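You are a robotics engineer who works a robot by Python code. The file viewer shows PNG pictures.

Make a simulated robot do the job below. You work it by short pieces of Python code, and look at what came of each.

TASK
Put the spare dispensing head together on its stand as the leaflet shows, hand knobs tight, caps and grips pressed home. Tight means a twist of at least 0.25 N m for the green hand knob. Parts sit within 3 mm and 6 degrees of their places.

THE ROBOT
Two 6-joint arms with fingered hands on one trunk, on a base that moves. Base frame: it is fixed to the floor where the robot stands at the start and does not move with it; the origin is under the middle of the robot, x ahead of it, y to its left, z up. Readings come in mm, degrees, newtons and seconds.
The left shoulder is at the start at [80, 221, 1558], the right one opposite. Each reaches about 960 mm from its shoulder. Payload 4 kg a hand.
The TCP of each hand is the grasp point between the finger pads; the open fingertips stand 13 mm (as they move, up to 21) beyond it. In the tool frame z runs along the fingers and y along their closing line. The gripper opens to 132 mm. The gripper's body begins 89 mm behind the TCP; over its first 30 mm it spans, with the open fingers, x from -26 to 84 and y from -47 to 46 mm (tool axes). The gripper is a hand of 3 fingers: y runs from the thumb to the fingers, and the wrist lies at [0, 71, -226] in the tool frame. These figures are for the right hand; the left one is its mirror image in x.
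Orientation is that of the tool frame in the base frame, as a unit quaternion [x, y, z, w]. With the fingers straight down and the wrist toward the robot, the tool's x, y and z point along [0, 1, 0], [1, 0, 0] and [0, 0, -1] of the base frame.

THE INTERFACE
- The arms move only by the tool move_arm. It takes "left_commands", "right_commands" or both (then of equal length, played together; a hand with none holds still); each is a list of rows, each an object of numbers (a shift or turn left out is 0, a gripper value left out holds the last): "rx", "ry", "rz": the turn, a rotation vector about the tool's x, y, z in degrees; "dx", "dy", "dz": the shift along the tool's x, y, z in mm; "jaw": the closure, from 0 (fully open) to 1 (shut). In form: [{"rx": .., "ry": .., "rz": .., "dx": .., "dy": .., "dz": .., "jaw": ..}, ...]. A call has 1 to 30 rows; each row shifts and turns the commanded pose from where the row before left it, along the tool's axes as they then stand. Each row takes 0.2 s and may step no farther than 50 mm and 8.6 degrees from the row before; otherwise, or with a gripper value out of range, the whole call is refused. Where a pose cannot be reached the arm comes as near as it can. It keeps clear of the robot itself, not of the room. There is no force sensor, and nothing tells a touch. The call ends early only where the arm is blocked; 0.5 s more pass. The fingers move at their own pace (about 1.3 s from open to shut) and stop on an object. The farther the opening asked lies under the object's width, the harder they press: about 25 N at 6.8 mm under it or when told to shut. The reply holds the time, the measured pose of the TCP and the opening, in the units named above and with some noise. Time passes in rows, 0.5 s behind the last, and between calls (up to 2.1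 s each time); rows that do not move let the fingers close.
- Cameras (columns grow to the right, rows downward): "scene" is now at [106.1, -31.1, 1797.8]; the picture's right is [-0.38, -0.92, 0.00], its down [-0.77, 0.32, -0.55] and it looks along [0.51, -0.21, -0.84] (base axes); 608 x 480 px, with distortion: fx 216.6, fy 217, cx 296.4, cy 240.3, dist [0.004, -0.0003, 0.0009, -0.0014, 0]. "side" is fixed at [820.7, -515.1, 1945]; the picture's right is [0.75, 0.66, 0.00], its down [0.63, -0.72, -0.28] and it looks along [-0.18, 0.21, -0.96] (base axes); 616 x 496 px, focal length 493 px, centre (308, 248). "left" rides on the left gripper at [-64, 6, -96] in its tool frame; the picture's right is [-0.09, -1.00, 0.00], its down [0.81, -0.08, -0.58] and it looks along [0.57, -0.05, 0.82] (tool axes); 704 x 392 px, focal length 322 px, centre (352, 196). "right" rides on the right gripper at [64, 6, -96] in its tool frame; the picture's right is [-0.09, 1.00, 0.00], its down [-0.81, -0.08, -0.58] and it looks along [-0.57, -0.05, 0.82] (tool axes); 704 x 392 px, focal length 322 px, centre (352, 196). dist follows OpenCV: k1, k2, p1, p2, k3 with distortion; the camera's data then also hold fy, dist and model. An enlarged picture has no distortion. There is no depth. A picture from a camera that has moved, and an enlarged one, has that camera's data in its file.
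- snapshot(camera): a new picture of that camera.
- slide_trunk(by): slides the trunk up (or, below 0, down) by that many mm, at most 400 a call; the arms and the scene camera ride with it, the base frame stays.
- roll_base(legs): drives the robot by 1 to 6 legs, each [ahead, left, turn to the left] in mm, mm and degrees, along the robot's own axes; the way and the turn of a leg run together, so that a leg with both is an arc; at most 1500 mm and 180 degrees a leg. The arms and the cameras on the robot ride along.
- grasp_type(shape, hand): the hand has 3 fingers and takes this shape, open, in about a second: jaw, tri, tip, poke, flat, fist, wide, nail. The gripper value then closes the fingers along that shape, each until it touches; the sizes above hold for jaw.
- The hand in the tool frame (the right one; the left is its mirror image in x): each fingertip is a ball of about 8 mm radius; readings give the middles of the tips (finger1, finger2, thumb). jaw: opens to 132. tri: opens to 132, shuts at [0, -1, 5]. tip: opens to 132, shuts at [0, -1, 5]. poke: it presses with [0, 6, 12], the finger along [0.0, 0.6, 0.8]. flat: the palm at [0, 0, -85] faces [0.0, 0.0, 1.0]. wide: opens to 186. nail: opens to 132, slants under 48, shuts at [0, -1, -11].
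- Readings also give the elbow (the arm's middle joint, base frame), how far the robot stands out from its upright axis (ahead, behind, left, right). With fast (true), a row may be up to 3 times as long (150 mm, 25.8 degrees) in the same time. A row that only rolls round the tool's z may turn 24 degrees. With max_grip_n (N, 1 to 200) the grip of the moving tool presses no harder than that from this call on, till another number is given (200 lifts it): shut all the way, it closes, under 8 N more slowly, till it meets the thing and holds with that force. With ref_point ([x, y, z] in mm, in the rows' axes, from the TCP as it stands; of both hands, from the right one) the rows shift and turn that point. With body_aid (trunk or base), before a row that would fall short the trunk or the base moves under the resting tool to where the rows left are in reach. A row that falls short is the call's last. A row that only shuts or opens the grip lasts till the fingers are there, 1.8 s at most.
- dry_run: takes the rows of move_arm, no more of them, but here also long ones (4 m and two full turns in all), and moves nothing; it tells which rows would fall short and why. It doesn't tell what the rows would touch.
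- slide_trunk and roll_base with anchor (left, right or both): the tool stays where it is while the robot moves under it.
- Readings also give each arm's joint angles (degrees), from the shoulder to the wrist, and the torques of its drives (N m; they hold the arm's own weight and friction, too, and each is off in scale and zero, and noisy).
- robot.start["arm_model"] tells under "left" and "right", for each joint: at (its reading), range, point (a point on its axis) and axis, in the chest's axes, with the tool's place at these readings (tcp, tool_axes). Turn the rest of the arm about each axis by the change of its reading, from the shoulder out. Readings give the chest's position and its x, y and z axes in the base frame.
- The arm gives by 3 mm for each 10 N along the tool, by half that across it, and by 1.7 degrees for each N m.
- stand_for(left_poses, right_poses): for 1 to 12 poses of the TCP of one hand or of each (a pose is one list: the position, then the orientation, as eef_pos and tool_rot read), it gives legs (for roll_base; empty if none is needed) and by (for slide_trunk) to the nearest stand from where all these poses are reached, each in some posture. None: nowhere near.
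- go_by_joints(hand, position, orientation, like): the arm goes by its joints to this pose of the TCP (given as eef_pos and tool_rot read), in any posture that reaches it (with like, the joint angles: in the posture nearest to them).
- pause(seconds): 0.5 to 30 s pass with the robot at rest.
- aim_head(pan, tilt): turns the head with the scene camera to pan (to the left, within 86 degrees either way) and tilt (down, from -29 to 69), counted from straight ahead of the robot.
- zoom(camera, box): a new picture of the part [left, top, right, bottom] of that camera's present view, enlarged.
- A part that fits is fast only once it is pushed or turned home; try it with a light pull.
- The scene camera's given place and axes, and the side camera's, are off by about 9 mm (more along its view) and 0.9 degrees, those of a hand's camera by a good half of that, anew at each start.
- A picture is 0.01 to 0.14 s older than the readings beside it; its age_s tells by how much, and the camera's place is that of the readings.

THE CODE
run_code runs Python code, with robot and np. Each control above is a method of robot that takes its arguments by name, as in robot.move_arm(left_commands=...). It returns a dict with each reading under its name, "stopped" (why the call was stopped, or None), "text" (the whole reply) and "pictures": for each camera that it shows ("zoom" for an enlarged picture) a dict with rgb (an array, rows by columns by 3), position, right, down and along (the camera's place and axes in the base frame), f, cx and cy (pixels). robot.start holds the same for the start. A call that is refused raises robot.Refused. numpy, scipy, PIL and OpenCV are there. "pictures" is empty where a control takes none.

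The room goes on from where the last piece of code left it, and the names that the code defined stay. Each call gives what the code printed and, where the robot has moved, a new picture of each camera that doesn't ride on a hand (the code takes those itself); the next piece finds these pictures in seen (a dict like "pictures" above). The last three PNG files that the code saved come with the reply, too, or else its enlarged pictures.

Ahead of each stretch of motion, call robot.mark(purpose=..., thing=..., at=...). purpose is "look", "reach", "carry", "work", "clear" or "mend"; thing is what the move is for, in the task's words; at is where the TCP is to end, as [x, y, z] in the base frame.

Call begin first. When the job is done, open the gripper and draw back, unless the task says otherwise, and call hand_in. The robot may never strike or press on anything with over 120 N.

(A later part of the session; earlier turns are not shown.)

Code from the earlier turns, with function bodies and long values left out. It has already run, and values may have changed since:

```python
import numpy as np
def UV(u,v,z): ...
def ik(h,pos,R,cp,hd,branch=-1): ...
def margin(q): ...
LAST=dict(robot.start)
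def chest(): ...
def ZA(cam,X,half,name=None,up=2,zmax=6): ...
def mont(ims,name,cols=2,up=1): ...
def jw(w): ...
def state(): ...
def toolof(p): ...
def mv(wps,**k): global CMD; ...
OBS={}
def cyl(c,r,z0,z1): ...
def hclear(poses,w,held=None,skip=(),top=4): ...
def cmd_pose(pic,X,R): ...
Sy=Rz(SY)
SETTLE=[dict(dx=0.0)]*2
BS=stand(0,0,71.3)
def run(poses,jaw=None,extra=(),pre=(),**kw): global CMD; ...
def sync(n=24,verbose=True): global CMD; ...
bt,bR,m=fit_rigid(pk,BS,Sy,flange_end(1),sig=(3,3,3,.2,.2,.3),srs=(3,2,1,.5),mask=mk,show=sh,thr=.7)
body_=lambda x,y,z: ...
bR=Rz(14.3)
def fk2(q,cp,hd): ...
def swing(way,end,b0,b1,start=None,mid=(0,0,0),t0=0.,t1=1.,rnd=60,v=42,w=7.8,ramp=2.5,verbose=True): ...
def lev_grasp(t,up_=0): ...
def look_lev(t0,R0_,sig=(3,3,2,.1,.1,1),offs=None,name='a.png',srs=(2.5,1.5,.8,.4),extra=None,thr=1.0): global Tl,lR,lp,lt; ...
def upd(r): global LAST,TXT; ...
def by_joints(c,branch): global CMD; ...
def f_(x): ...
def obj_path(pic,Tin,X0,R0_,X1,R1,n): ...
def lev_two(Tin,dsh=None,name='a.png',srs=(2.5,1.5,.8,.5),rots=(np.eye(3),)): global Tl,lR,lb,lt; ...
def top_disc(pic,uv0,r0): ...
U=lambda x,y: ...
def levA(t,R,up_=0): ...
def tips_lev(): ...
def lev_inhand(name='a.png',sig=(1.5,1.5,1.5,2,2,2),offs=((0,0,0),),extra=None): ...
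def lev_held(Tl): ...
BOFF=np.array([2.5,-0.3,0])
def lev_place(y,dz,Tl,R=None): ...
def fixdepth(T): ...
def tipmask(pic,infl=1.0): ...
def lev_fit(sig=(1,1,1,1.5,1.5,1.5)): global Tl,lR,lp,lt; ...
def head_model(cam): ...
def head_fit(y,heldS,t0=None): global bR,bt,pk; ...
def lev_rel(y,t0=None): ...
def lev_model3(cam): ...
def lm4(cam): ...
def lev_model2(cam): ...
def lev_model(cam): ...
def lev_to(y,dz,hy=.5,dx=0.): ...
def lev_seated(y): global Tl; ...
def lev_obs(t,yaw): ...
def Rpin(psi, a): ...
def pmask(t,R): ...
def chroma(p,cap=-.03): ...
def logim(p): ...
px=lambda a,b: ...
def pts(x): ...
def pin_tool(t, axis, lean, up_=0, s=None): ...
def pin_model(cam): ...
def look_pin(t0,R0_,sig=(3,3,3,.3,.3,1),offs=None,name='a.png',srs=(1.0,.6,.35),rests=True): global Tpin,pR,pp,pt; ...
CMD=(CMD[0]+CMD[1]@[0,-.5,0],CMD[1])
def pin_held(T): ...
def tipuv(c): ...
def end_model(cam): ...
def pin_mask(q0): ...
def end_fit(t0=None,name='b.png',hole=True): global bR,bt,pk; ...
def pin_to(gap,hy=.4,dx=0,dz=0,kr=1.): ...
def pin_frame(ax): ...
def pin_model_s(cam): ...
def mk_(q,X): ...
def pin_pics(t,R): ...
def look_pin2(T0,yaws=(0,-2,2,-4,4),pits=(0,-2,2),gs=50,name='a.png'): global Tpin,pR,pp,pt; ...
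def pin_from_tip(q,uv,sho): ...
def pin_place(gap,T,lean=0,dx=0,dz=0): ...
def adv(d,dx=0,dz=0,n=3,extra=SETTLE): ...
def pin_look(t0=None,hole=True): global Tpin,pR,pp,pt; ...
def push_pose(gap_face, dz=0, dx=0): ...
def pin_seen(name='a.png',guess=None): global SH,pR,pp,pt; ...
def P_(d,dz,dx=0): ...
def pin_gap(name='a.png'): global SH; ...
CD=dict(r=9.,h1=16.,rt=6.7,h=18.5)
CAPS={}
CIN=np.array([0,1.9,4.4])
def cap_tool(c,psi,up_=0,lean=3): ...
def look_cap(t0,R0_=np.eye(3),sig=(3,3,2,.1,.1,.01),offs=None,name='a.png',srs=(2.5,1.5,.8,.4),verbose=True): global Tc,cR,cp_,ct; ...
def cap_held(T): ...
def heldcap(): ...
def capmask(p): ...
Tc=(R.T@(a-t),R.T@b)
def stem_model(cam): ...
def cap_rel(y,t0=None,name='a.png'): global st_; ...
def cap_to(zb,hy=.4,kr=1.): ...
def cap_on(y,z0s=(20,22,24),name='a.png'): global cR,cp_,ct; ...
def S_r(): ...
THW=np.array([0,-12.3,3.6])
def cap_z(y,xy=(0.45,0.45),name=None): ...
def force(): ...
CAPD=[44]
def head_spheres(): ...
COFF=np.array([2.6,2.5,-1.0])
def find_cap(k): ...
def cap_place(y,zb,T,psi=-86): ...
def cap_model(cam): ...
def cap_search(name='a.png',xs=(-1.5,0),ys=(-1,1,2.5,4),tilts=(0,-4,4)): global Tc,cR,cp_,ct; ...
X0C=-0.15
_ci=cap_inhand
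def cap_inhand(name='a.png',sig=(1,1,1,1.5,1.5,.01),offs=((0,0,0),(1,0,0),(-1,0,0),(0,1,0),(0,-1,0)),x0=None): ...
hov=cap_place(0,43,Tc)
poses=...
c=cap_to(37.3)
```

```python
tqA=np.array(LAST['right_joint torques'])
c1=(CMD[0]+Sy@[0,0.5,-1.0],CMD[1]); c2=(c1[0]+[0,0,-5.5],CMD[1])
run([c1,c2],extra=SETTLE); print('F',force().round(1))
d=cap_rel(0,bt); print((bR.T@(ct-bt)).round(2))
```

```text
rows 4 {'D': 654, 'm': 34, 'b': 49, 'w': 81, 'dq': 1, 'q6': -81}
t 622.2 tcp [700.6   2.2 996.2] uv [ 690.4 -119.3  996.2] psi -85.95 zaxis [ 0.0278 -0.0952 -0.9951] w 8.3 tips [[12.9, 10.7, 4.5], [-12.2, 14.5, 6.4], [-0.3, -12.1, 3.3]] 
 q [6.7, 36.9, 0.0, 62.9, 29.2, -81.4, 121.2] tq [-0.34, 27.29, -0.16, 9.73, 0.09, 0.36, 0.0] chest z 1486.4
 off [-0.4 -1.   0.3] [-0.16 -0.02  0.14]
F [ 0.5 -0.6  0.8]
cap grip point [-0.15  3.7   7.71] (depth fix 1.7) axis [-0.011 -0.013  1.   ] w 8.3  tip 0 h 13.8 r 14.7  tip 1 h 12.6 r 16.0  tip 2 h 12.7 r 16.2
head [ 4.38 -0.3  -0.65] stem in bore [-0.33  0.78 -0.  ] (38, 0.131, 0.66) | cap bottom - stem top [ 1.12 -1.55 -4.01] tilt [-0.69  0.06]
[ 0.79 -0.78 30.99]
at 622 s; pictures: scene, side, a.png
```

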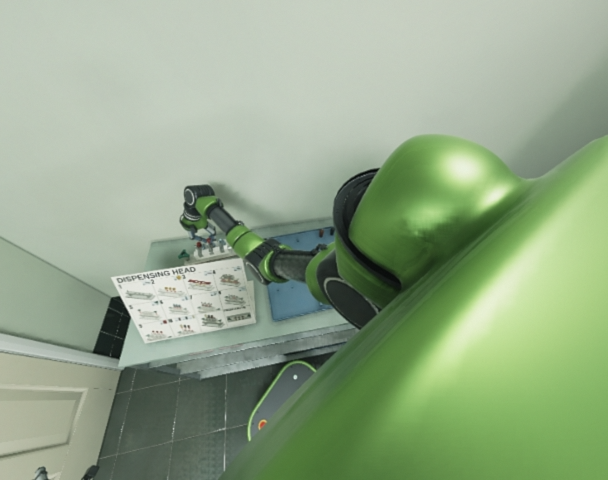

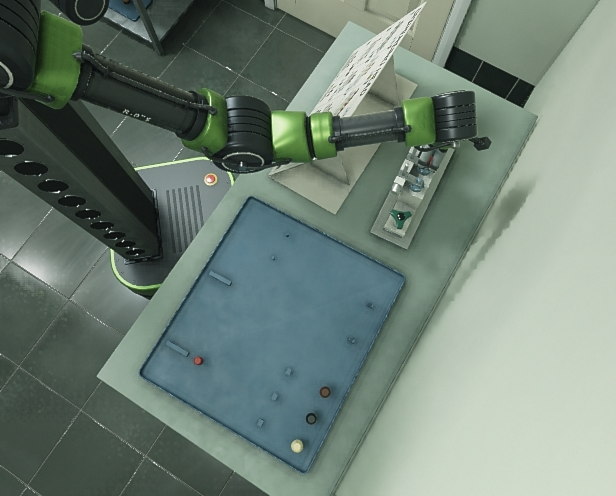

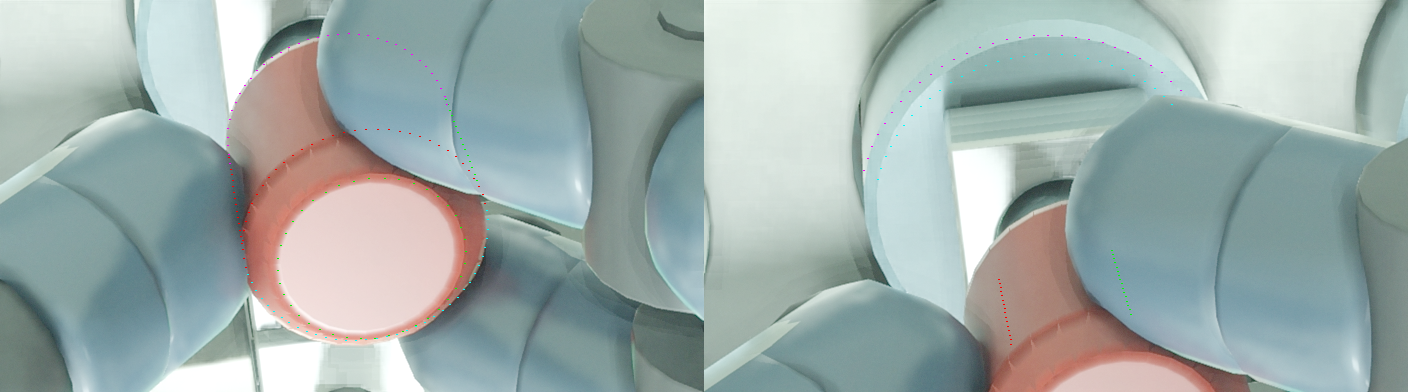

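```python
c1=(CMD[0]+Sy@[-0.2,0.6,-3.0],CMD[1]); c2=(c1[0]+[0,0,-3.8],CMD[1])
run([c1,c2],extra=SETTLE); print('F',force().round(1))
d=cap_rel(0,bt); print((bR.T@(ct-bt)).round(2))
```

```text
rows 4 {'D': 657, 'm': 35, 'b': 47, 'w': 81, 'dq': 1, 'q6': -80}
t 623.0 tcp [700.9   2.6 990.8] uv [ 690.7 -118.9  990.8] psi -85.95 zaxis [ 0.0278 -0.0952 -0.9951] w 8.3 tips [[12.9, 10.7, 4.5], [-12.2, 14.5, 6.4], [-0.3, -12.1, 3.3]] 
 q [6.8, 37.0, 0.0, 61.7, 29.3, -80.4, 120.6] tq [1.3, 26.41, -0.13, 10.2, -0.02, 0.42, -0.13] chest z 1486.4
 off [ 0.2 -1.1  1.7] [-0.16 -0.02  0.14]
F [1.5 0.3 0.6]
cap grip point [-0.15  3.53  7.08] (depth fix 1.3) axis [ 0.029 -0.022  0.999] w 8.3  tip 0 h 13.8 r 14.6  tip 1 h 11.7 r 16.2  tip 2 h 11.8 r 16.0
head [ 5.74  0.5  -0.03] stem in bore [-0.31 -0.25  0.  ] (34, 0.066, 0.88) | cap bottom - stem top [ 1.32 -0.11 -9.65] tilt [ 1.48 -1.44]
[ 1.   -0.37 25.35]
at 623 s; pictures: scene, side, a.png
```

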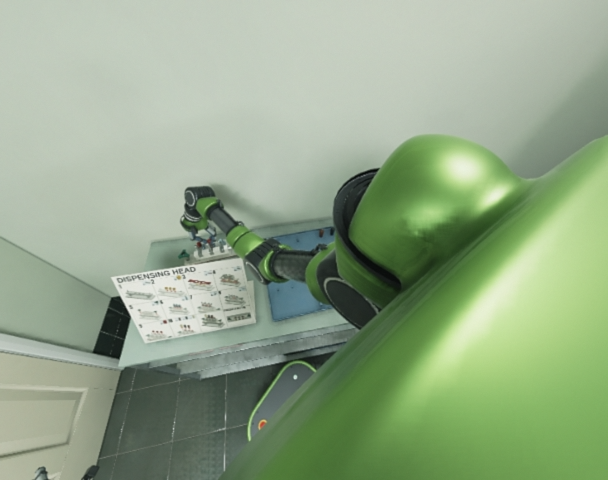

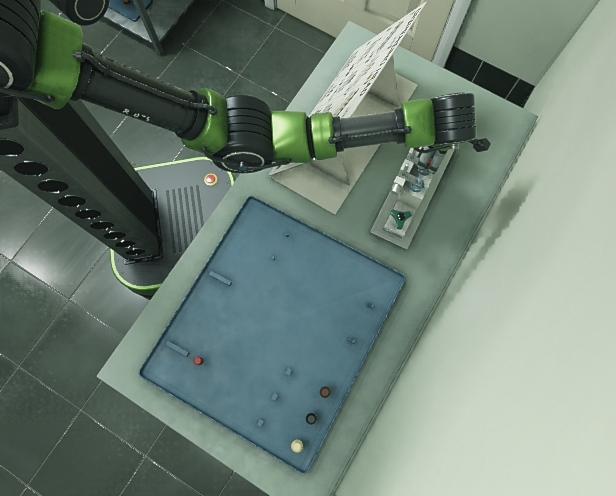

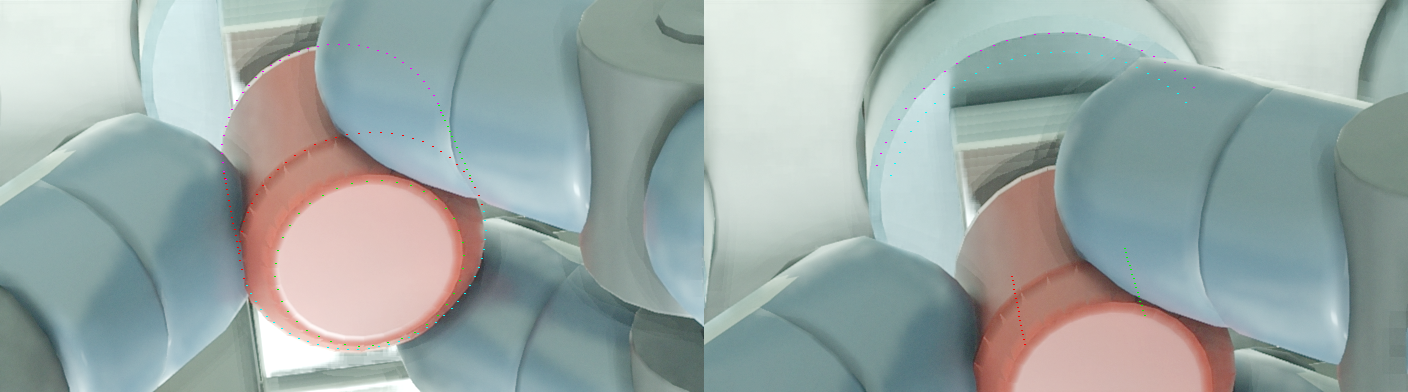

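```python
robot.mark(purpose='work',thing='press the middle red cap home',at=[float(v) for v in CMD[0]+Sy@[0,-12,4]])
upd(robot.move_arm(right_commands=[dict(jaw=jw(20))])); state()
e=cap_on(0,name='a.png')
```

```text
t 624.4 tcp [701.3   2.3 990.5] uv [ 691.1 -119.3  990.5] psi -85.95 zaxis [ 0.0278 -0.0952 -0.9951] w 20.8 tips [[12.4, 17.9, 5.2], [-12.4, 18.1, 4.9], [0.3, -18.5, 4.5]] 
 q [6.8, 37.0, 0.0, 61.7, 29.3, -80.4, 120.6] tq [0.22, 26.7, -0.11, 10.04, 0.16, 0.3, -0.01] chest z 1486.4
head [ 5.72  0.52 -0.04] cap bottom [ 0.89 -0.2  20.1 ] tilt [0.62 0.09] (161, 0.059, 0.91)
 tips over the cap top [[13.2, -15.1, -0.4], [-11.6, -15.1, -0.2], [1.3, 21.3, -3.4]]
at 624 s; pictures: scene, side, a.png
```

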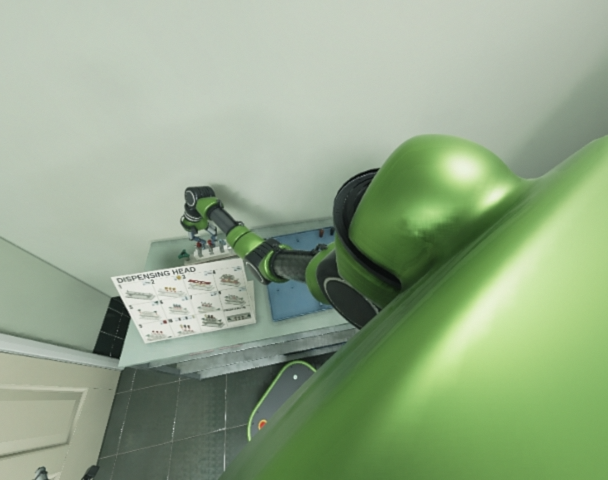

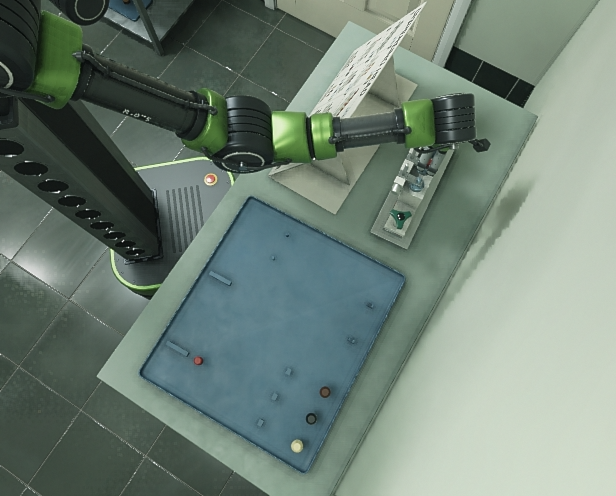

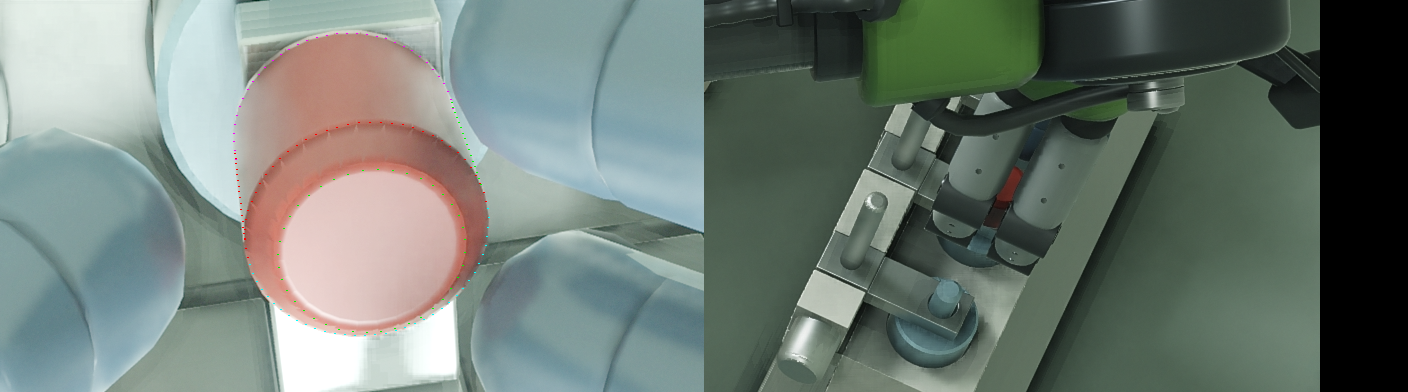

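```python
t,R=toolof(cp_[0]); top=ct+bR@[0,0,CD['h']]
g=cmd_pose(cp_[0],top+[0,0,13.5]-R@THW,R); print((g[0]-CMD[0]).round(1), (Sy.T@(g[0]-CMD[0])).round(1))
c1=(np.r_[CMD[0][:2],g[0][2]-3],CMD[1])
c2=(g[0]+[0,0,.5],CMD[1])
run([c1,c2],jaw=[jw(20),jw(8)],extra=SETTLE)
tqA=np.array(LAST['right_joint torques'])
e=cap_on(0,name='a.png')
```

```text
[  2.9 -15.   15.3] [ -0.9 -15.2  15.3]
rows 4 {'D': 652, 'm': 32, 'b': 51, 'w': 81, 'dq': 3, 'q6': -83}
t 625.8 tcp [ 702.8  -11.8 1004.9] uv [ 690.1 -133.4 1004.9] psi -85.95 zaxis [ 0.0278 -0.0952 -0.9951] w 9.7 tips [[12.2, 13.2, 5.3], [-12.0, 11.2, 4.3], [0.5, -13.3, 4.4]] 
 q [7.8, 35.2, 0.0, 67.1, 29.3, -84.1, 121.5] tq [0.15, 26.17, -0.07, 10.5, 0.14, 0.26, 0.0] chest z 1486.4
 off [-0.8 -0.6  0. ] [-0.16 -0.02  0.14]
head [ 5.13  2.11 -0.4 ] cap bottom [ 0.97 -1.5  19.98] tilt [ 1.19 -1.06] (125, 0.059, 0.86)
 tips over the cap top [[9.6, -25.5, 12.8], [-14.6, -23.1, 13.6], [-1.8, 1.2, 11.7]]
at 626 s; pictures: scene, side, a.png
```

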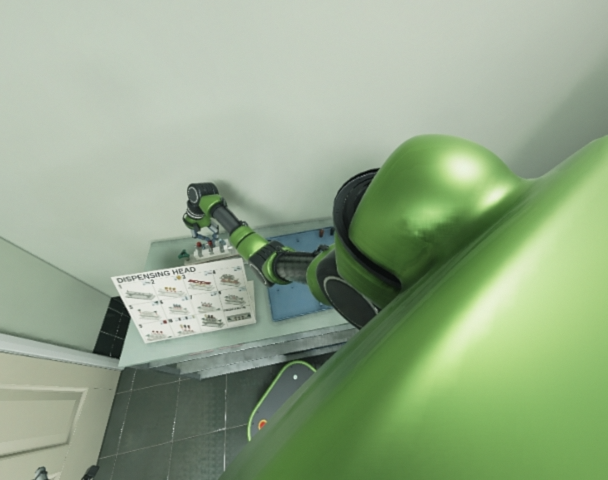

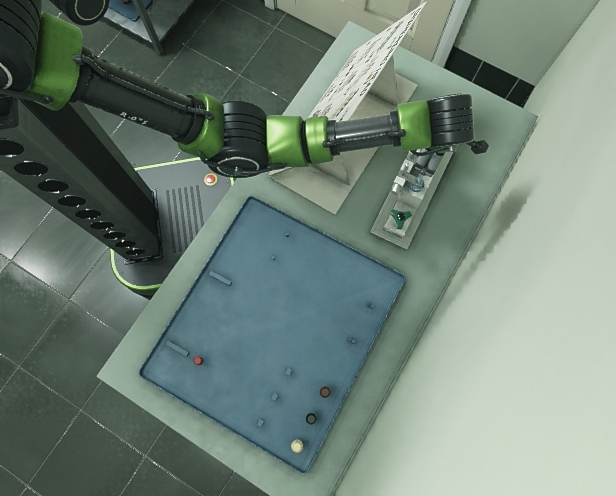

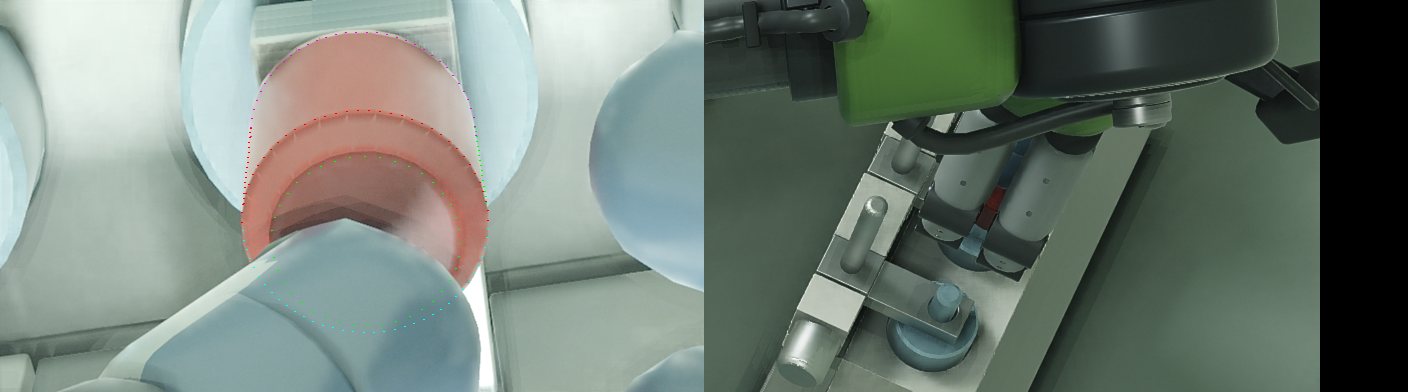

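```python
P0=CMD
d0=Sy@[1.2,-0.8,0]
run([(CMD[0]+d0+[0,0,-2],CMD[1]),(CMD[0]+d0+[0,0,-6],CMD[1]),(CMD[0]+d0+[0,0,-9.5],CMD[1]),(CMD[0]+d0+[0,0,-12],CMD[1])],extra=SETTLE)
print('F',force().round(1))
sh=cap_z(0,xy=(0.8,-0.6)); mont(sh,'a.png',2,1)
```

```text
rows 6 {'D': 648, 'm': 32, 'b': 47, 'w': 80, 'dq': 1, 'q6': -83}
t 627.6 tcp [ 703.7   -9.3 1001.2] uv [ 691.4 -131.1 1001.2] psi -85.96 zaxis [ 0.0291 -0.0891 -0.9956] w 8.7 tips [[11.5, 12.0, 5.2], [-12.3, 11.9, 4.8], [0.1, -11.8, 2.5]] 
 q [8.0, 35.7, 0.0, 65.3, 29.9, -82.7, 120.6] tq [1.6, 16.24, -0.13, 2.52, -0.68, 0.23, -0.19] chest z 1485.5
 off [-1.2  2.4  8.3] [ 0.2  -0.09  0.15]
F [ 2.2 -2.2 20.1]
cap z [ 0.51 -1.61 18.07] (65, 0.1, 0.83) piston [0.18 0.52 3.41] cap-piston 14.66 head [3.92 0.78 0.53]
at 628 s; pictures: scene, side, a.png
```

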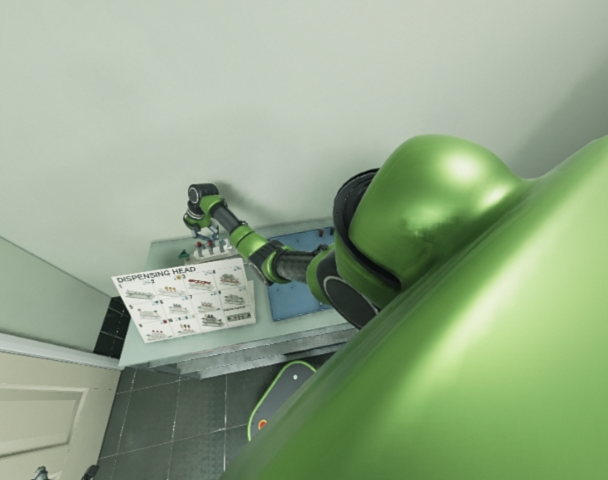

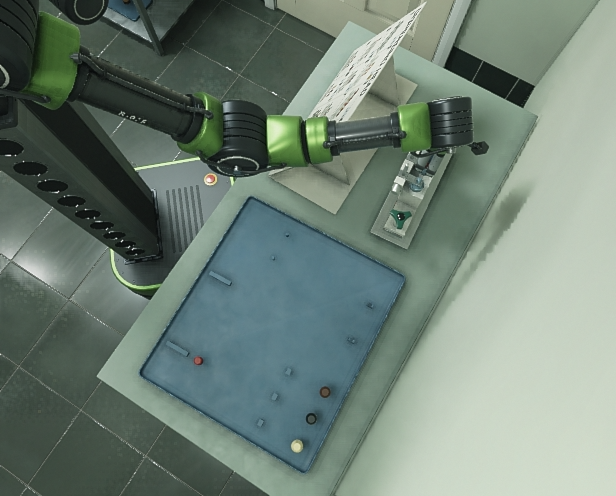

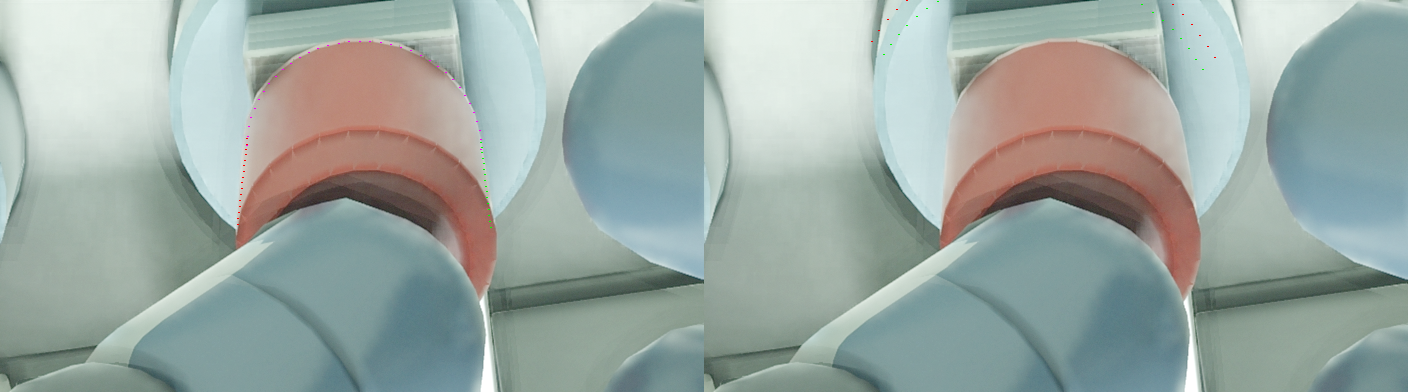

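```python
run([(CMD[0]+[0,0,-3.5],CMD[1])],extra=SETTLE)
print('F',force().round(1))
sh=cap_z(0,xy=(0.8,-0.6)); mont(sh,'a.png',2,1)
print(CAPS, COFF, list(OBS.keys()))
```

```text
rows 3 {'D': 653, 'm': 34, 'b': 48, 'w': 80, 'dq': 0, 'q6': -81}
t 628.9 tcp [ 704.9   -8.6 1000.2] uv [ 692.7 -130.6 1000.2] psi -85.85 zaxis [ 0.0304 -0.0828 -0.9961] w 7.6 tips [[11.5, 12.0, 5.2], [-12.3, 11.9, 4.8], [0.5, -10.7, 4.1]] 
 q [8.0, 36.0, 0.0, 64.7, 30.0, -82.5, 120.4] tq [1.28, 12.25, -0.15, 0.54, -0.73, 0.47, -0.32] chest z 1485.9
 off [-0.   3.1 10.8] [ 0.55 -0.15  0.27]
F [ 3.3 -4.4 26.8]
cap z [ 1.08  0.47 19.45] (65, 0.073, 0.86) piston [-0.05 -0.2  -0.68] cap-piston 20.14 head [4.84 0.02 0.94]
{'cap1': array([ 563.29006934, -471.25186573,  827.46370776]), 'cap2': array([ 582.61465197, -543.23263764,  827.46304716]), 'cap3': array([ 594.67852585, -628.45330442,  827.45674373])} [ 2.6  2.5 -1. ] ['cap3', 'brown', 'black', 'cream', 'tray', 'stand', 'bar', 'body', 'knobR', 'knobL', 'pL', 'pR', 'pM', 'lL', 'lM', 'lR', 'rests', 'rim', 'plate', 'pin', 'bar2', 'cL']
at 629 s; pictures: scene, side, a.png
```

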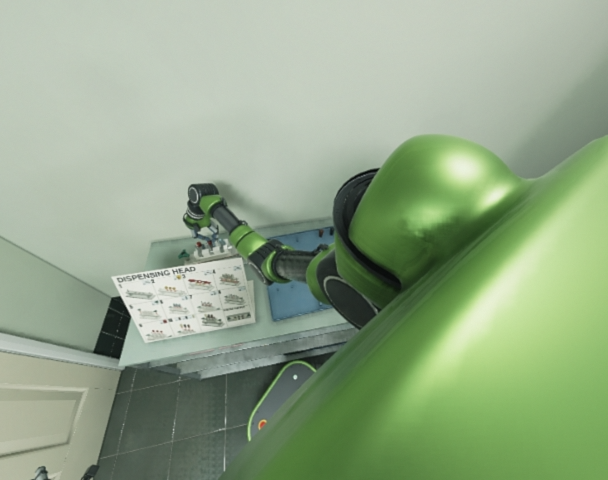

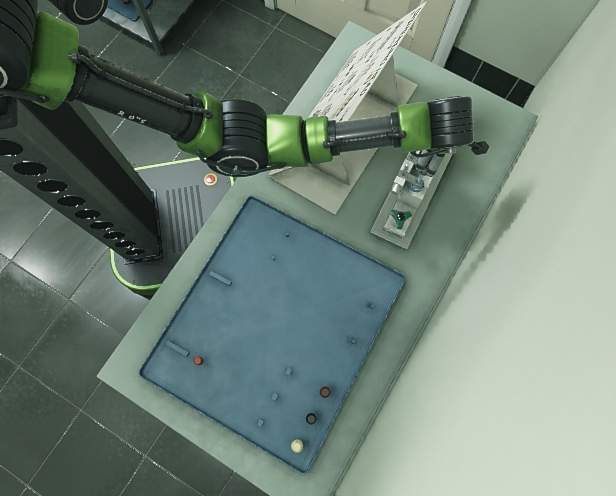

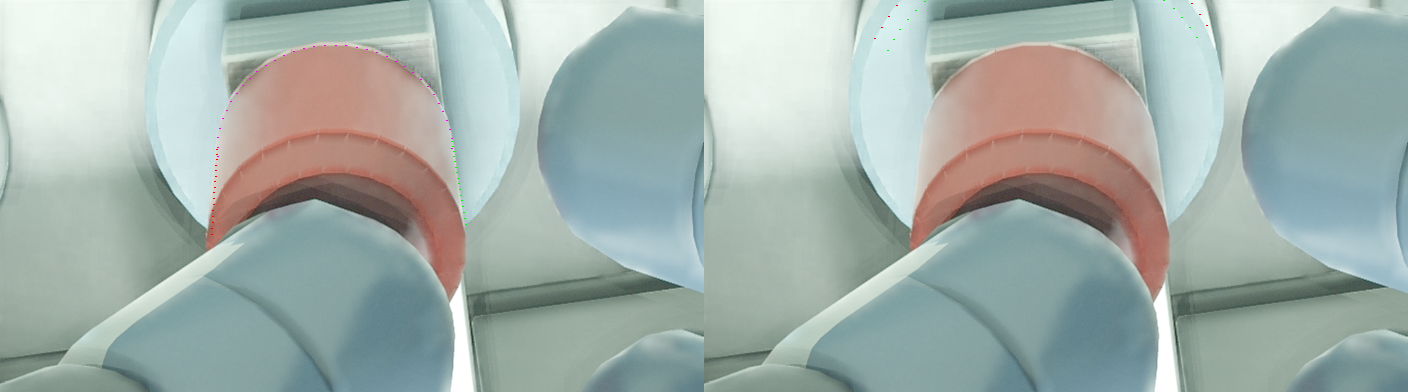

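```python
sync(40)
OBS['cM']=[cyl(body_(0,0,0)+Sy@BOFF,9,BS[2]+20,BS[2]+39.5)]; CAPD.append(0); print(CAPD)
C3=CAPS['cap3']+[2.6,0.5,-1]
for psi in(-130,-120,-110,-100,-90,-80):
    hov=cap_tool(C3,psi,20); g=cap_tool(C3,psi,1.0)
    cp,hd=chest(); r=ik('right',*g,cp,hd,-1)
    print(psi,r['q'].round(),round(margin(r['q'])),hclear([g],24.5,skip=('cap3',)))
mont([ZA('side',CAPS['cap3']+[0,0,10],40)['rgb']],'a.png',1,1)
```

```text
sync n 40 rms 0.92 drift [ 0.4  -0.14  0.26] [-0.1  -0.14 -0.01] meas-cmd [-0.42  3.25 10.57  0.65 -0.02  0.28]
[44, 0]
-130 [ 87.  -4.  94.  37. -93.  85.] 20 [('bar2', -1.8), ('tray', 0.3), ('bar', 146.9), ('cream', 198.4)]
-120 [ 87.  -3.  92.  36. -99.  78.] 16 [('tray', 0.3), ('bar2', 1.5), ('bar', 138.9), ('cream', 191.9)]
-110 [  86.   -1.   91.   34. -104.   70.] 11 [('tray', 0.3), ('bar2', 4.7), ('bar', 132.1), ('cream', 187.6)]
-100 [  86.    0.   89.   32. -109.   61.] 6 [('tray', 0.3), ('bar2', 8.3), ('bar', 126.9), ('black', 185.6)]
-90 [  85.    1.   88.   29. -114.   53.] 1 [('tray', 0.3), ('bar2', 11.9), ('bar', 123.6), ('black', 183.2)]
-80 [  84.    2.   87.   25. -117.   44.] -2 [('tray', 0.3), ('bar2', 15.6), ('bar', 122.5), ('black', 183.2)]
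at 629 s; pictures: scene, side, a.png
```

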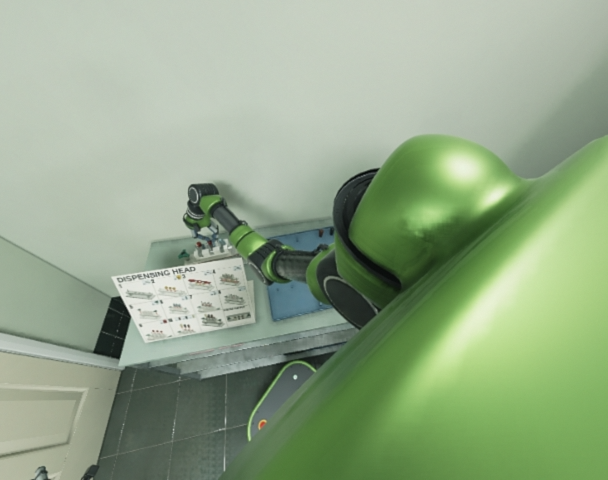

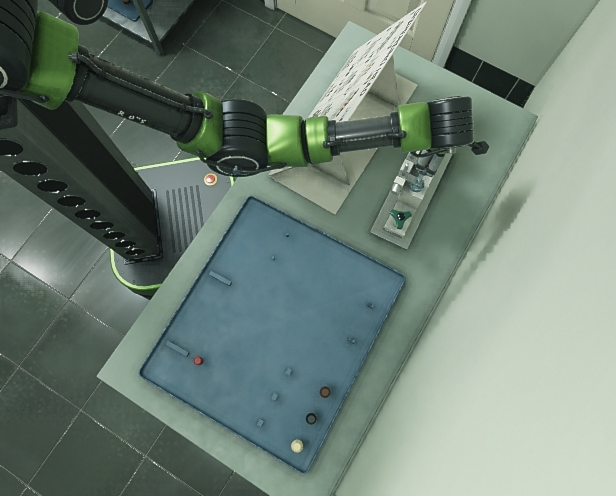

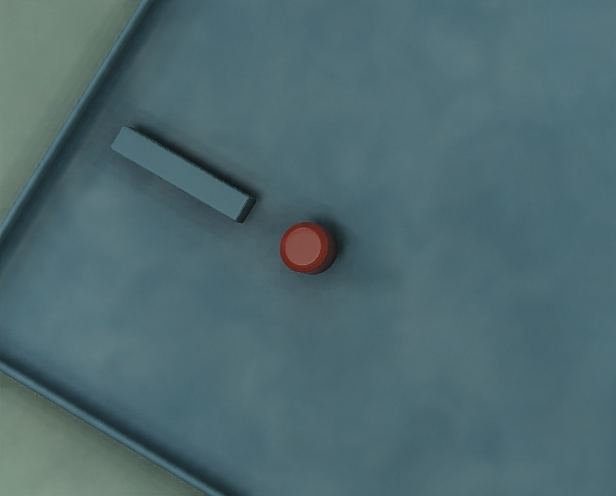

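```python
hov=cap_tool(C3,-110,20)
poses,qs=swing([CMD[0]+[0,0,95],UV(700,-220,1060),UV(640,-440,1000),hov[0]+[0,0,40]],hov,-1,-1,t0=.12,t1=.9,rnd=60,v=38,ramp=3)
n=len(poses); W=np.interp(np.arange(n),[0,5,12,n],[8,8,24.5,24.5])
print(hclear(poses[2:],W[2:])); print(np.array([p[0] for p in poses]).round()[[0,1,2,3,4,5,-4,-3,-2,-1]])
```

```text
rows 24 margin 8 board,wall [50. 81.] max dq [ 6.  4. 10.  0.  2.  3.] J6 near 0 [-80.6 -80.6] qmax 116.0
[('cap3', 6.1), ('bar2', 13.9), ('tray', 19.3), ('lR', 22.0)]
[[ 705.  -12.  994.]
 [ 705.  -12. 1008.]
 [ 705.  -12. 1037.]
 [ 708.  -23. 1071.]
 [ 717.  -57. 1071.]
 [ 723.  -92. 1061.]
 [ 604. -607.  906.]
 [ 598. -626.  885.]
 [ 598. -626.  867.]
 [ 598. -626.  860.]]
at 629 s; pictures: none, as the robot has not moved
```

```python
robot.mark(purpose='reach',thing='last red cap',at=[float(v) for v in cap_tool(C3,-110,1)[0]])
run(poses,jaw=[jw(w) for w in W],extra=SETTLE); sync(40)
sh=find_cap('cap3')
```

```text
rows 26 {'D': 650, 'm': 8, 'b': 50, 'w': 81, 'dq': 10, 'q6': -107}
t 635.1 tcp [ 597.7 -626.2  859.7] uv [ 480.1 -720.3  859.7] psi -109.96 zaxis [-0.0085 -0.0514 -0.9986] w 24.3 tips [[11.8, 19.7, 4.8], [-12.2, 20.3, 4.9], [0.6, -22.6, 4.3]] 
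 q [87.3, -1.8, 0.0, 94.7, 34.7, -107.3, 70.7] tq [0.28, 9.78, -0.14, 9.55, 0.2, 0.06, -0.05] chest z 1484.5
 off [ 0.1 -0.3 -0.7] [ 0.01 -0.03  0.04]
sync n 40 rms 0.92 drift [-0.36  0.22 -0.69] [-0.04  0.06 -0.02] meas-cmd [ 0.41 -0.57  0.04  0.05 -0.09  0.06]
cap [ 597.97 -628.01  825.46] axis [ 0.004 -0.     1.   ] (175, 0.038, 0.89) grip point in tool [-1.16  1.83 23.04] w 24.3
  tip 0 h 28.8 r 21.2  tip 1 h 28.6 r 20.7  tip 2 h 27.0 r 25.4
at 635 s; pictures: scene, side, a.png
```

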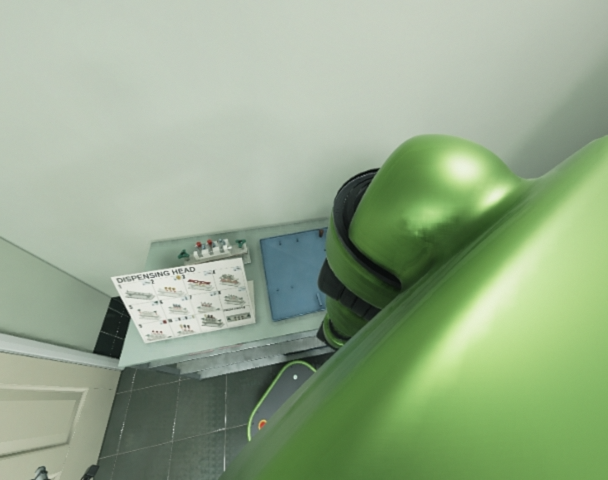

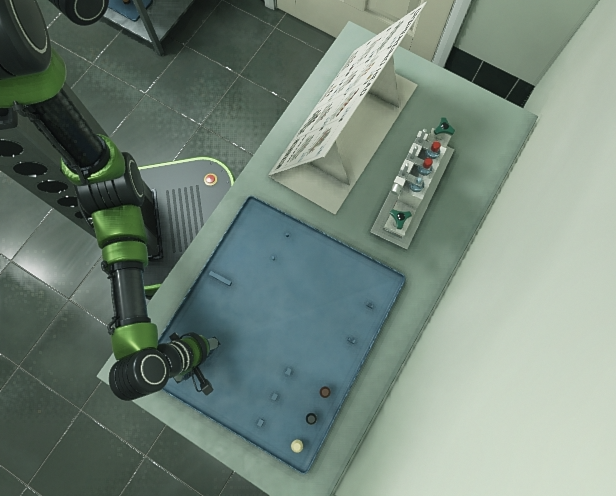

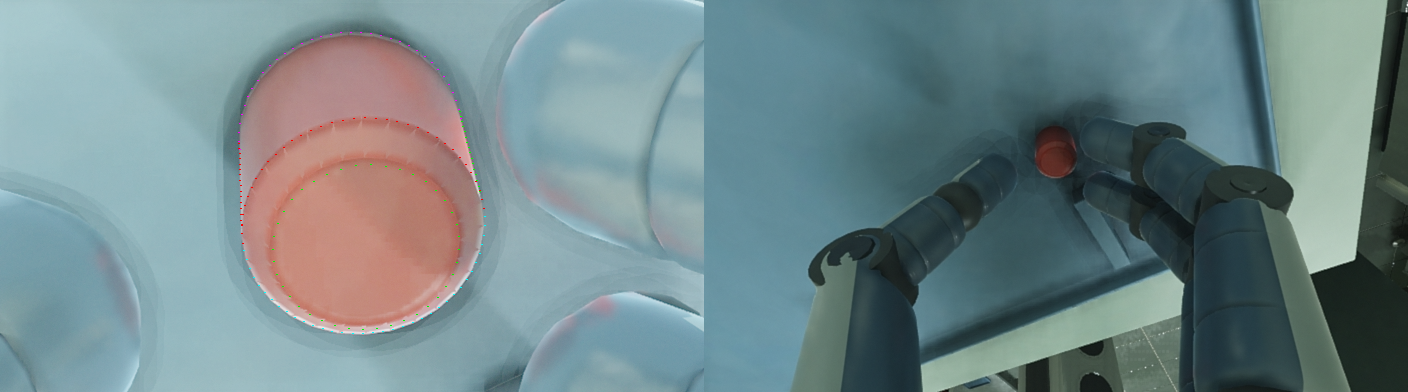

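```python
g=cmd_pose(cp_[0],*cap_tool(ct,-110,1.0)); print((g[0]-CMD[0]).round(2), CIN)
mv([g],v=10,jaw=None) if False else None
mid=(np.r_[g[0][:2],g[0][2]+9],g[1]); mid2=(g[0]+[0,0,2.5],g[1])
run([mid,mid2,g],extra=SETTLE)
sh=look_cap(ct)
```

```text
[ -1.35  -0.7  -17.61] [0.  1.9 4.4]
rows 5 {'D': 554, 'm': 9, 'b': 308, 'w': 297, 'dq': 1, 'q6': -106}
t 636.2 tcp [ 596.6 -627.7  841.4] uv [ 478.8 -721.6  841.4] psi -109.96 zaxis [-0.0085 -0.0514 -0.9986] w 24.3 tips [[11.8, 19.7, 4.8], [-12.2, 20.3, 4.9], [0.6, -22.6, 4.3]] 
 q [87.5, -1.8, 0.0, 91.7, 34.1, -105.0, 68.8] tq [-0.3, 10.01, -0.13, 9.04, 0.19, 0.04, -0.01] chest z 1484.5
 off [ 0.7 -1.4 -0.7] [-0.03 -0.24 -0.08]
cap [ 599.09 -628.35  825.96] axis [0.003 0.001 1.   ] (179, 0.038, 0.92) grip point in tool [0.89 2.22 5.43] w 24.3
  tip 0 h 11.2 r 20.6  tip 1 h 11.0 r 22.3  tip 2 h 9.4 r 24.8
at 636 s; pictures: scene, side, a.png
```

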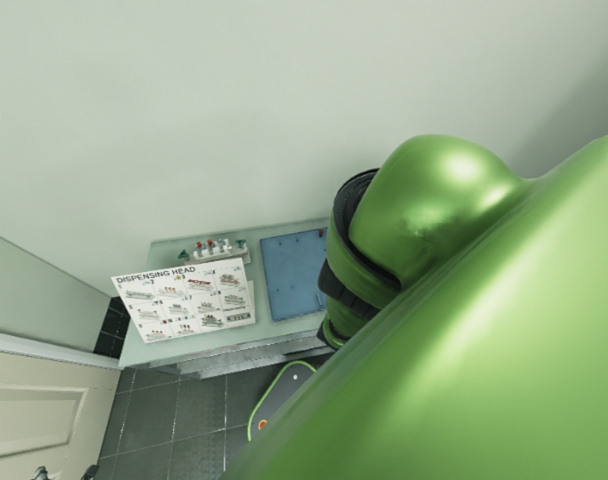

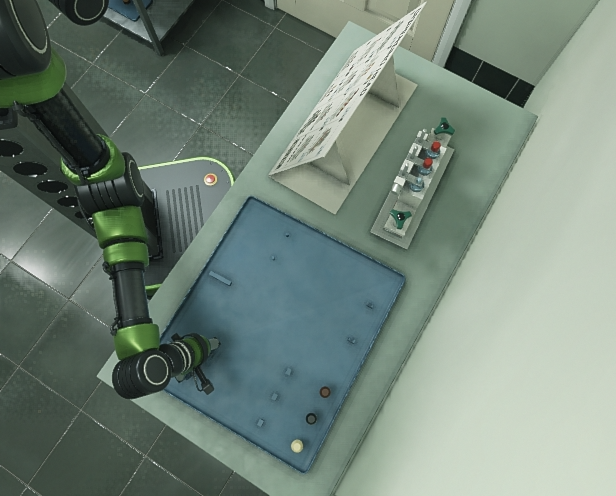

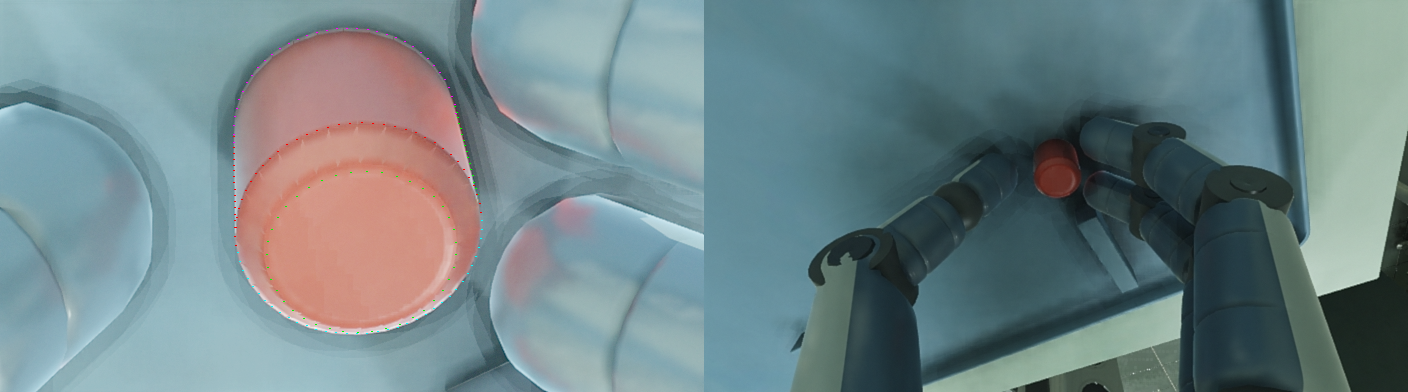

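```python
c=(CMD[0]+CMD[1]@[0.8,0.2,0]+[0,0,.7],CMD[1])
run([c],jaw=[jw(19)],extra=[dict(jaw=jw(5))],max_grip_n=6)
X0C=0.1
cap_search()
```

```text
rows 2 {'D': 554, 'm': 10, 'b': 308, 'w': 296, 'dq': 0, 'q6': -105}
t 637.8 tcp [ 598.5 -626.3  842.3] uv [ 480.9 -720.5  842.3] psi -109.96 zaxis [-0.0085 -0.0514 -0.9986] w 9.7 tips [[11.5, 10.0, 5.8], [-11.0, 14.6, 5.9], [0.6, -12.1, 3.0]] 
 q [87.5, -1.7, 0.0, 91.8, 34.2, -105.1, 68.9] tq [0.19, 10.6, -0.13, 9.44, 0.2, -0.03, -0.01] chest z 1484.5
 off [ 1.8  0.4 -0.5] [-0.03 -0.24 -0.08]
cap (93, 0.033, 0.89) grip point [0.88 2.85 5.11] axis [-0.02  -0.025  0.999] bottom z 827.0  tip 0 h 9.7 r 12.8  tip 1 h 10.3 r 16.7  tip 2 h 10.9 r 15.1
at 638 s; pictures: scene, side, a.png
```

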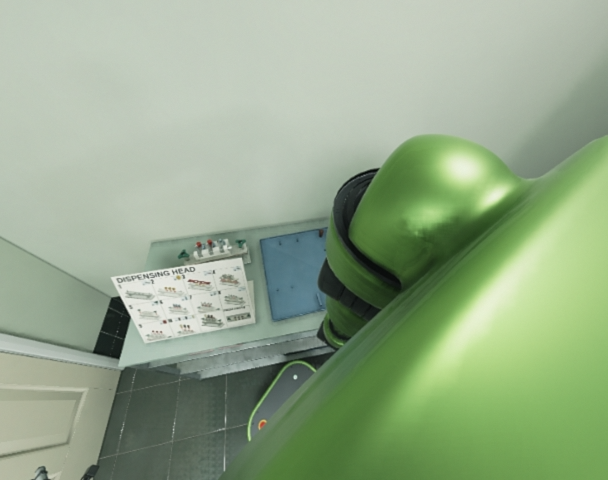

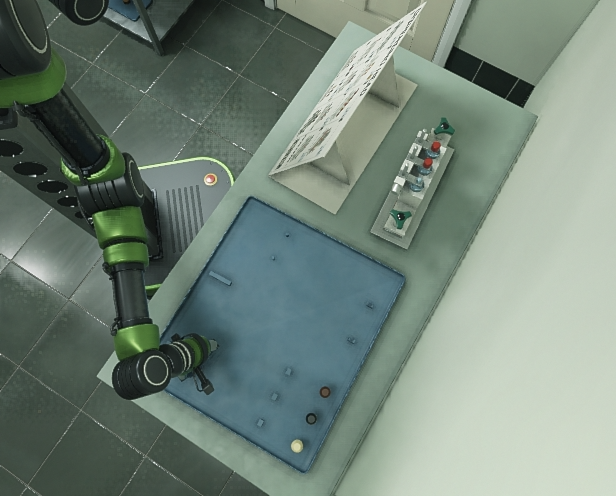

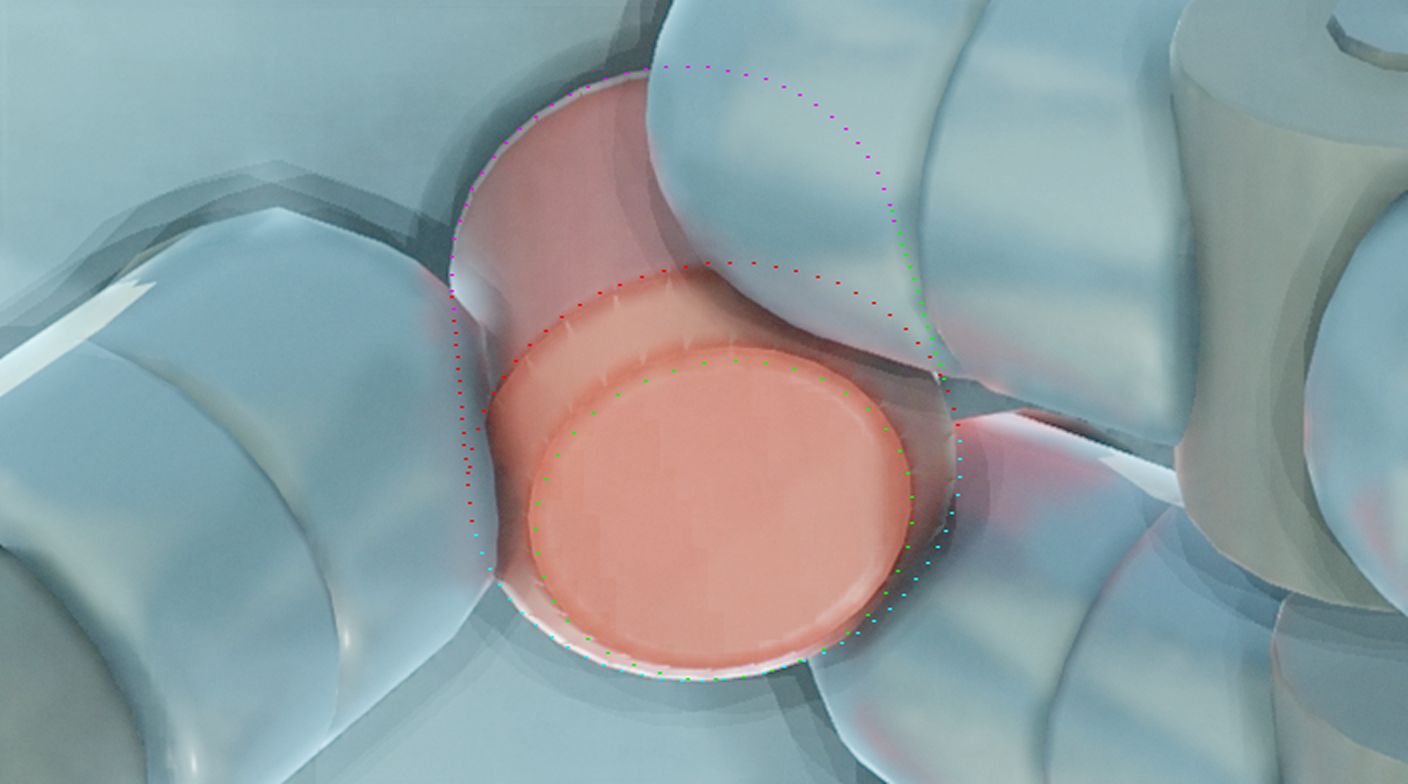

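```python
X0C=0.2; cap_inhand(name=None); OBS.pop('cap3'); sync(40)
hov=cap_place(-44,43,Tc)
poses,qs=swing([CMD[0]+[0,0,60],UV(640,-440,1000),UV(700,-280,1058),hov[0]+[0,0,50]],hov,-1,-1,t0=.05,t1=.9,rnd=60,v=36,ramp=3)
print(hclear(poses[2:],8,held=heldcap(),top=6))
print(hclear([cap_place(-44,24,Tc)],20,top=6))
c=cap_place(-44,24,Tc); print(hclear([(c[0]+Sy@[0,-15,8],c[1])],8,top=6))
```

```text
cap grip point [0.2  2.79 6.24] (depth fix 1.3) axis [-0.022 -0.022  1.   ] w 9.7  tip 0 h 10.8 r 13.4  tip 1 h 11.4 r 16.2  tip 2 h 12.1 r 15.1
sync n 40 rms 0.98 drift [-0.15 -0.12  0.03] [0.09 0.03 0.05] meas-cmd [ 1.95  0.49 -0.49 -0.12 -0.27 -0.13]
rows 24 margin 10 board,wall [55. 75.] max dq [6. 4. 9. 0. 1. 3.] J6 near 0 [-86.5 -86.5] qmax 117.0
[('pR', 0.7), ('lR', 14.1), ('cM', 15.4), ('pM', 21.5), ('lM', 24.6), ('body', 27.4)]
[('cM', -0.8), ('pR', 3.1), ('pM', 5.5), ('lR', 9.0), ('lM', 11.7), ('body', 13.2)]
[('pR', -1.1), ('lR', 14.8), ('pin', 18.7), ('body', 18.9), ('cM', 20.5), ('lM', 24.6)]
at 638 s; pictures: scene, side, 6208_zoom.png
```

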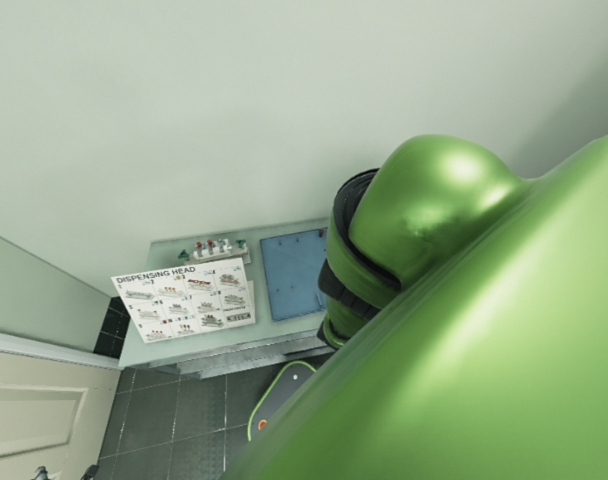

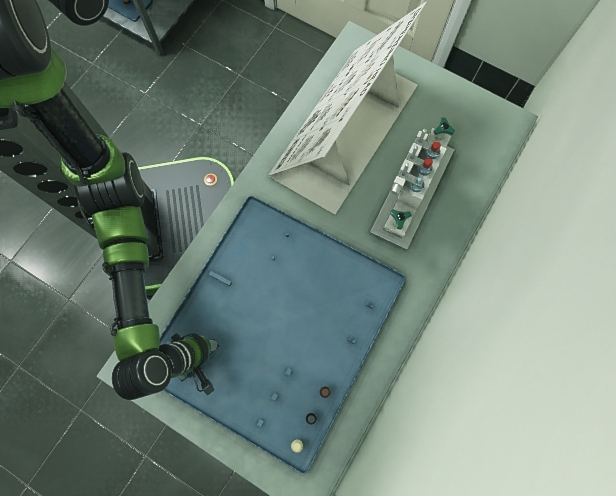

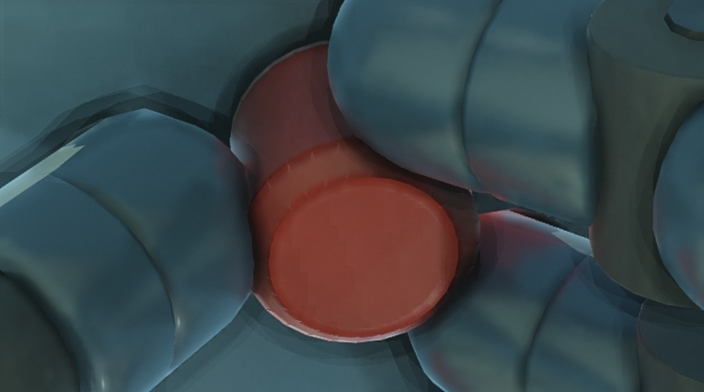

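```python
robot.mark(purpose='carry',thing='last red cap onto the right stem',at=[float(v) for v in cap_place(-44,24,Tc)[0]])
run(poses,extra=SETTLE); sync(40)
d=cap_rel(-44,BS+Sy@[4.8,0.3,0.3]); print((bR.T@(ct-bt)-[0,-44,0]).round(2))
```

```text
rows 26 {'D': 635, 'm': 10, 'b': 55, 'w': 75, 'dq': 9, 'q6': -105}
t 643.9 tcp [ 709.5  -37.5 1005.5] uv [ 692.3 -159.9 1005.5] psi -86.26 zaxis [ 0.0038 -0.0821 -0.9966] w 10.0 tips [[12.0, 9.9, 5.7], [-11.8, 14.2, 5.3], [0.1, -13.1, 3.5]] 
 q [10.8, 33.2, 0.0, 70.6, 31.5, -86.8, 120.5] tq [0.18, 25.25, -0.2, 10.29, 0.17, 0.28, -0.01] chest z 1487.0
 off [-2.4  0.9 -0.9] [-0.16 -0.08 -0.32]
sync n 40 rms 0.99 drift [ 0.28 -0.2  -0.25] [-0.03 -0.05 -0.05] meas-cmd [-2.64  1.07 -0.7  -0.14 -0.02 -0.27]
cap grip point [0.2  2.81 7.25] (depth fix 0.5) axis [0.008 0.011 1.   ] w 10.0  tip 0 h 12.0 r 13.7  tip 1 h 12.7 r 16.4  tip 2 h 12.6 r 16.1
head [ 2.92  1.7  -0.74] stem in bore [ 0.27  0.04 -0.02] (62, 0.056, 0.98) | cap bottom - stem top [-1.53  2.2   5.73] tilt [0.69 0.8 ]
[-1.26  2.24 40.71]
at 644 s; pictures: scene, side, a.png
```

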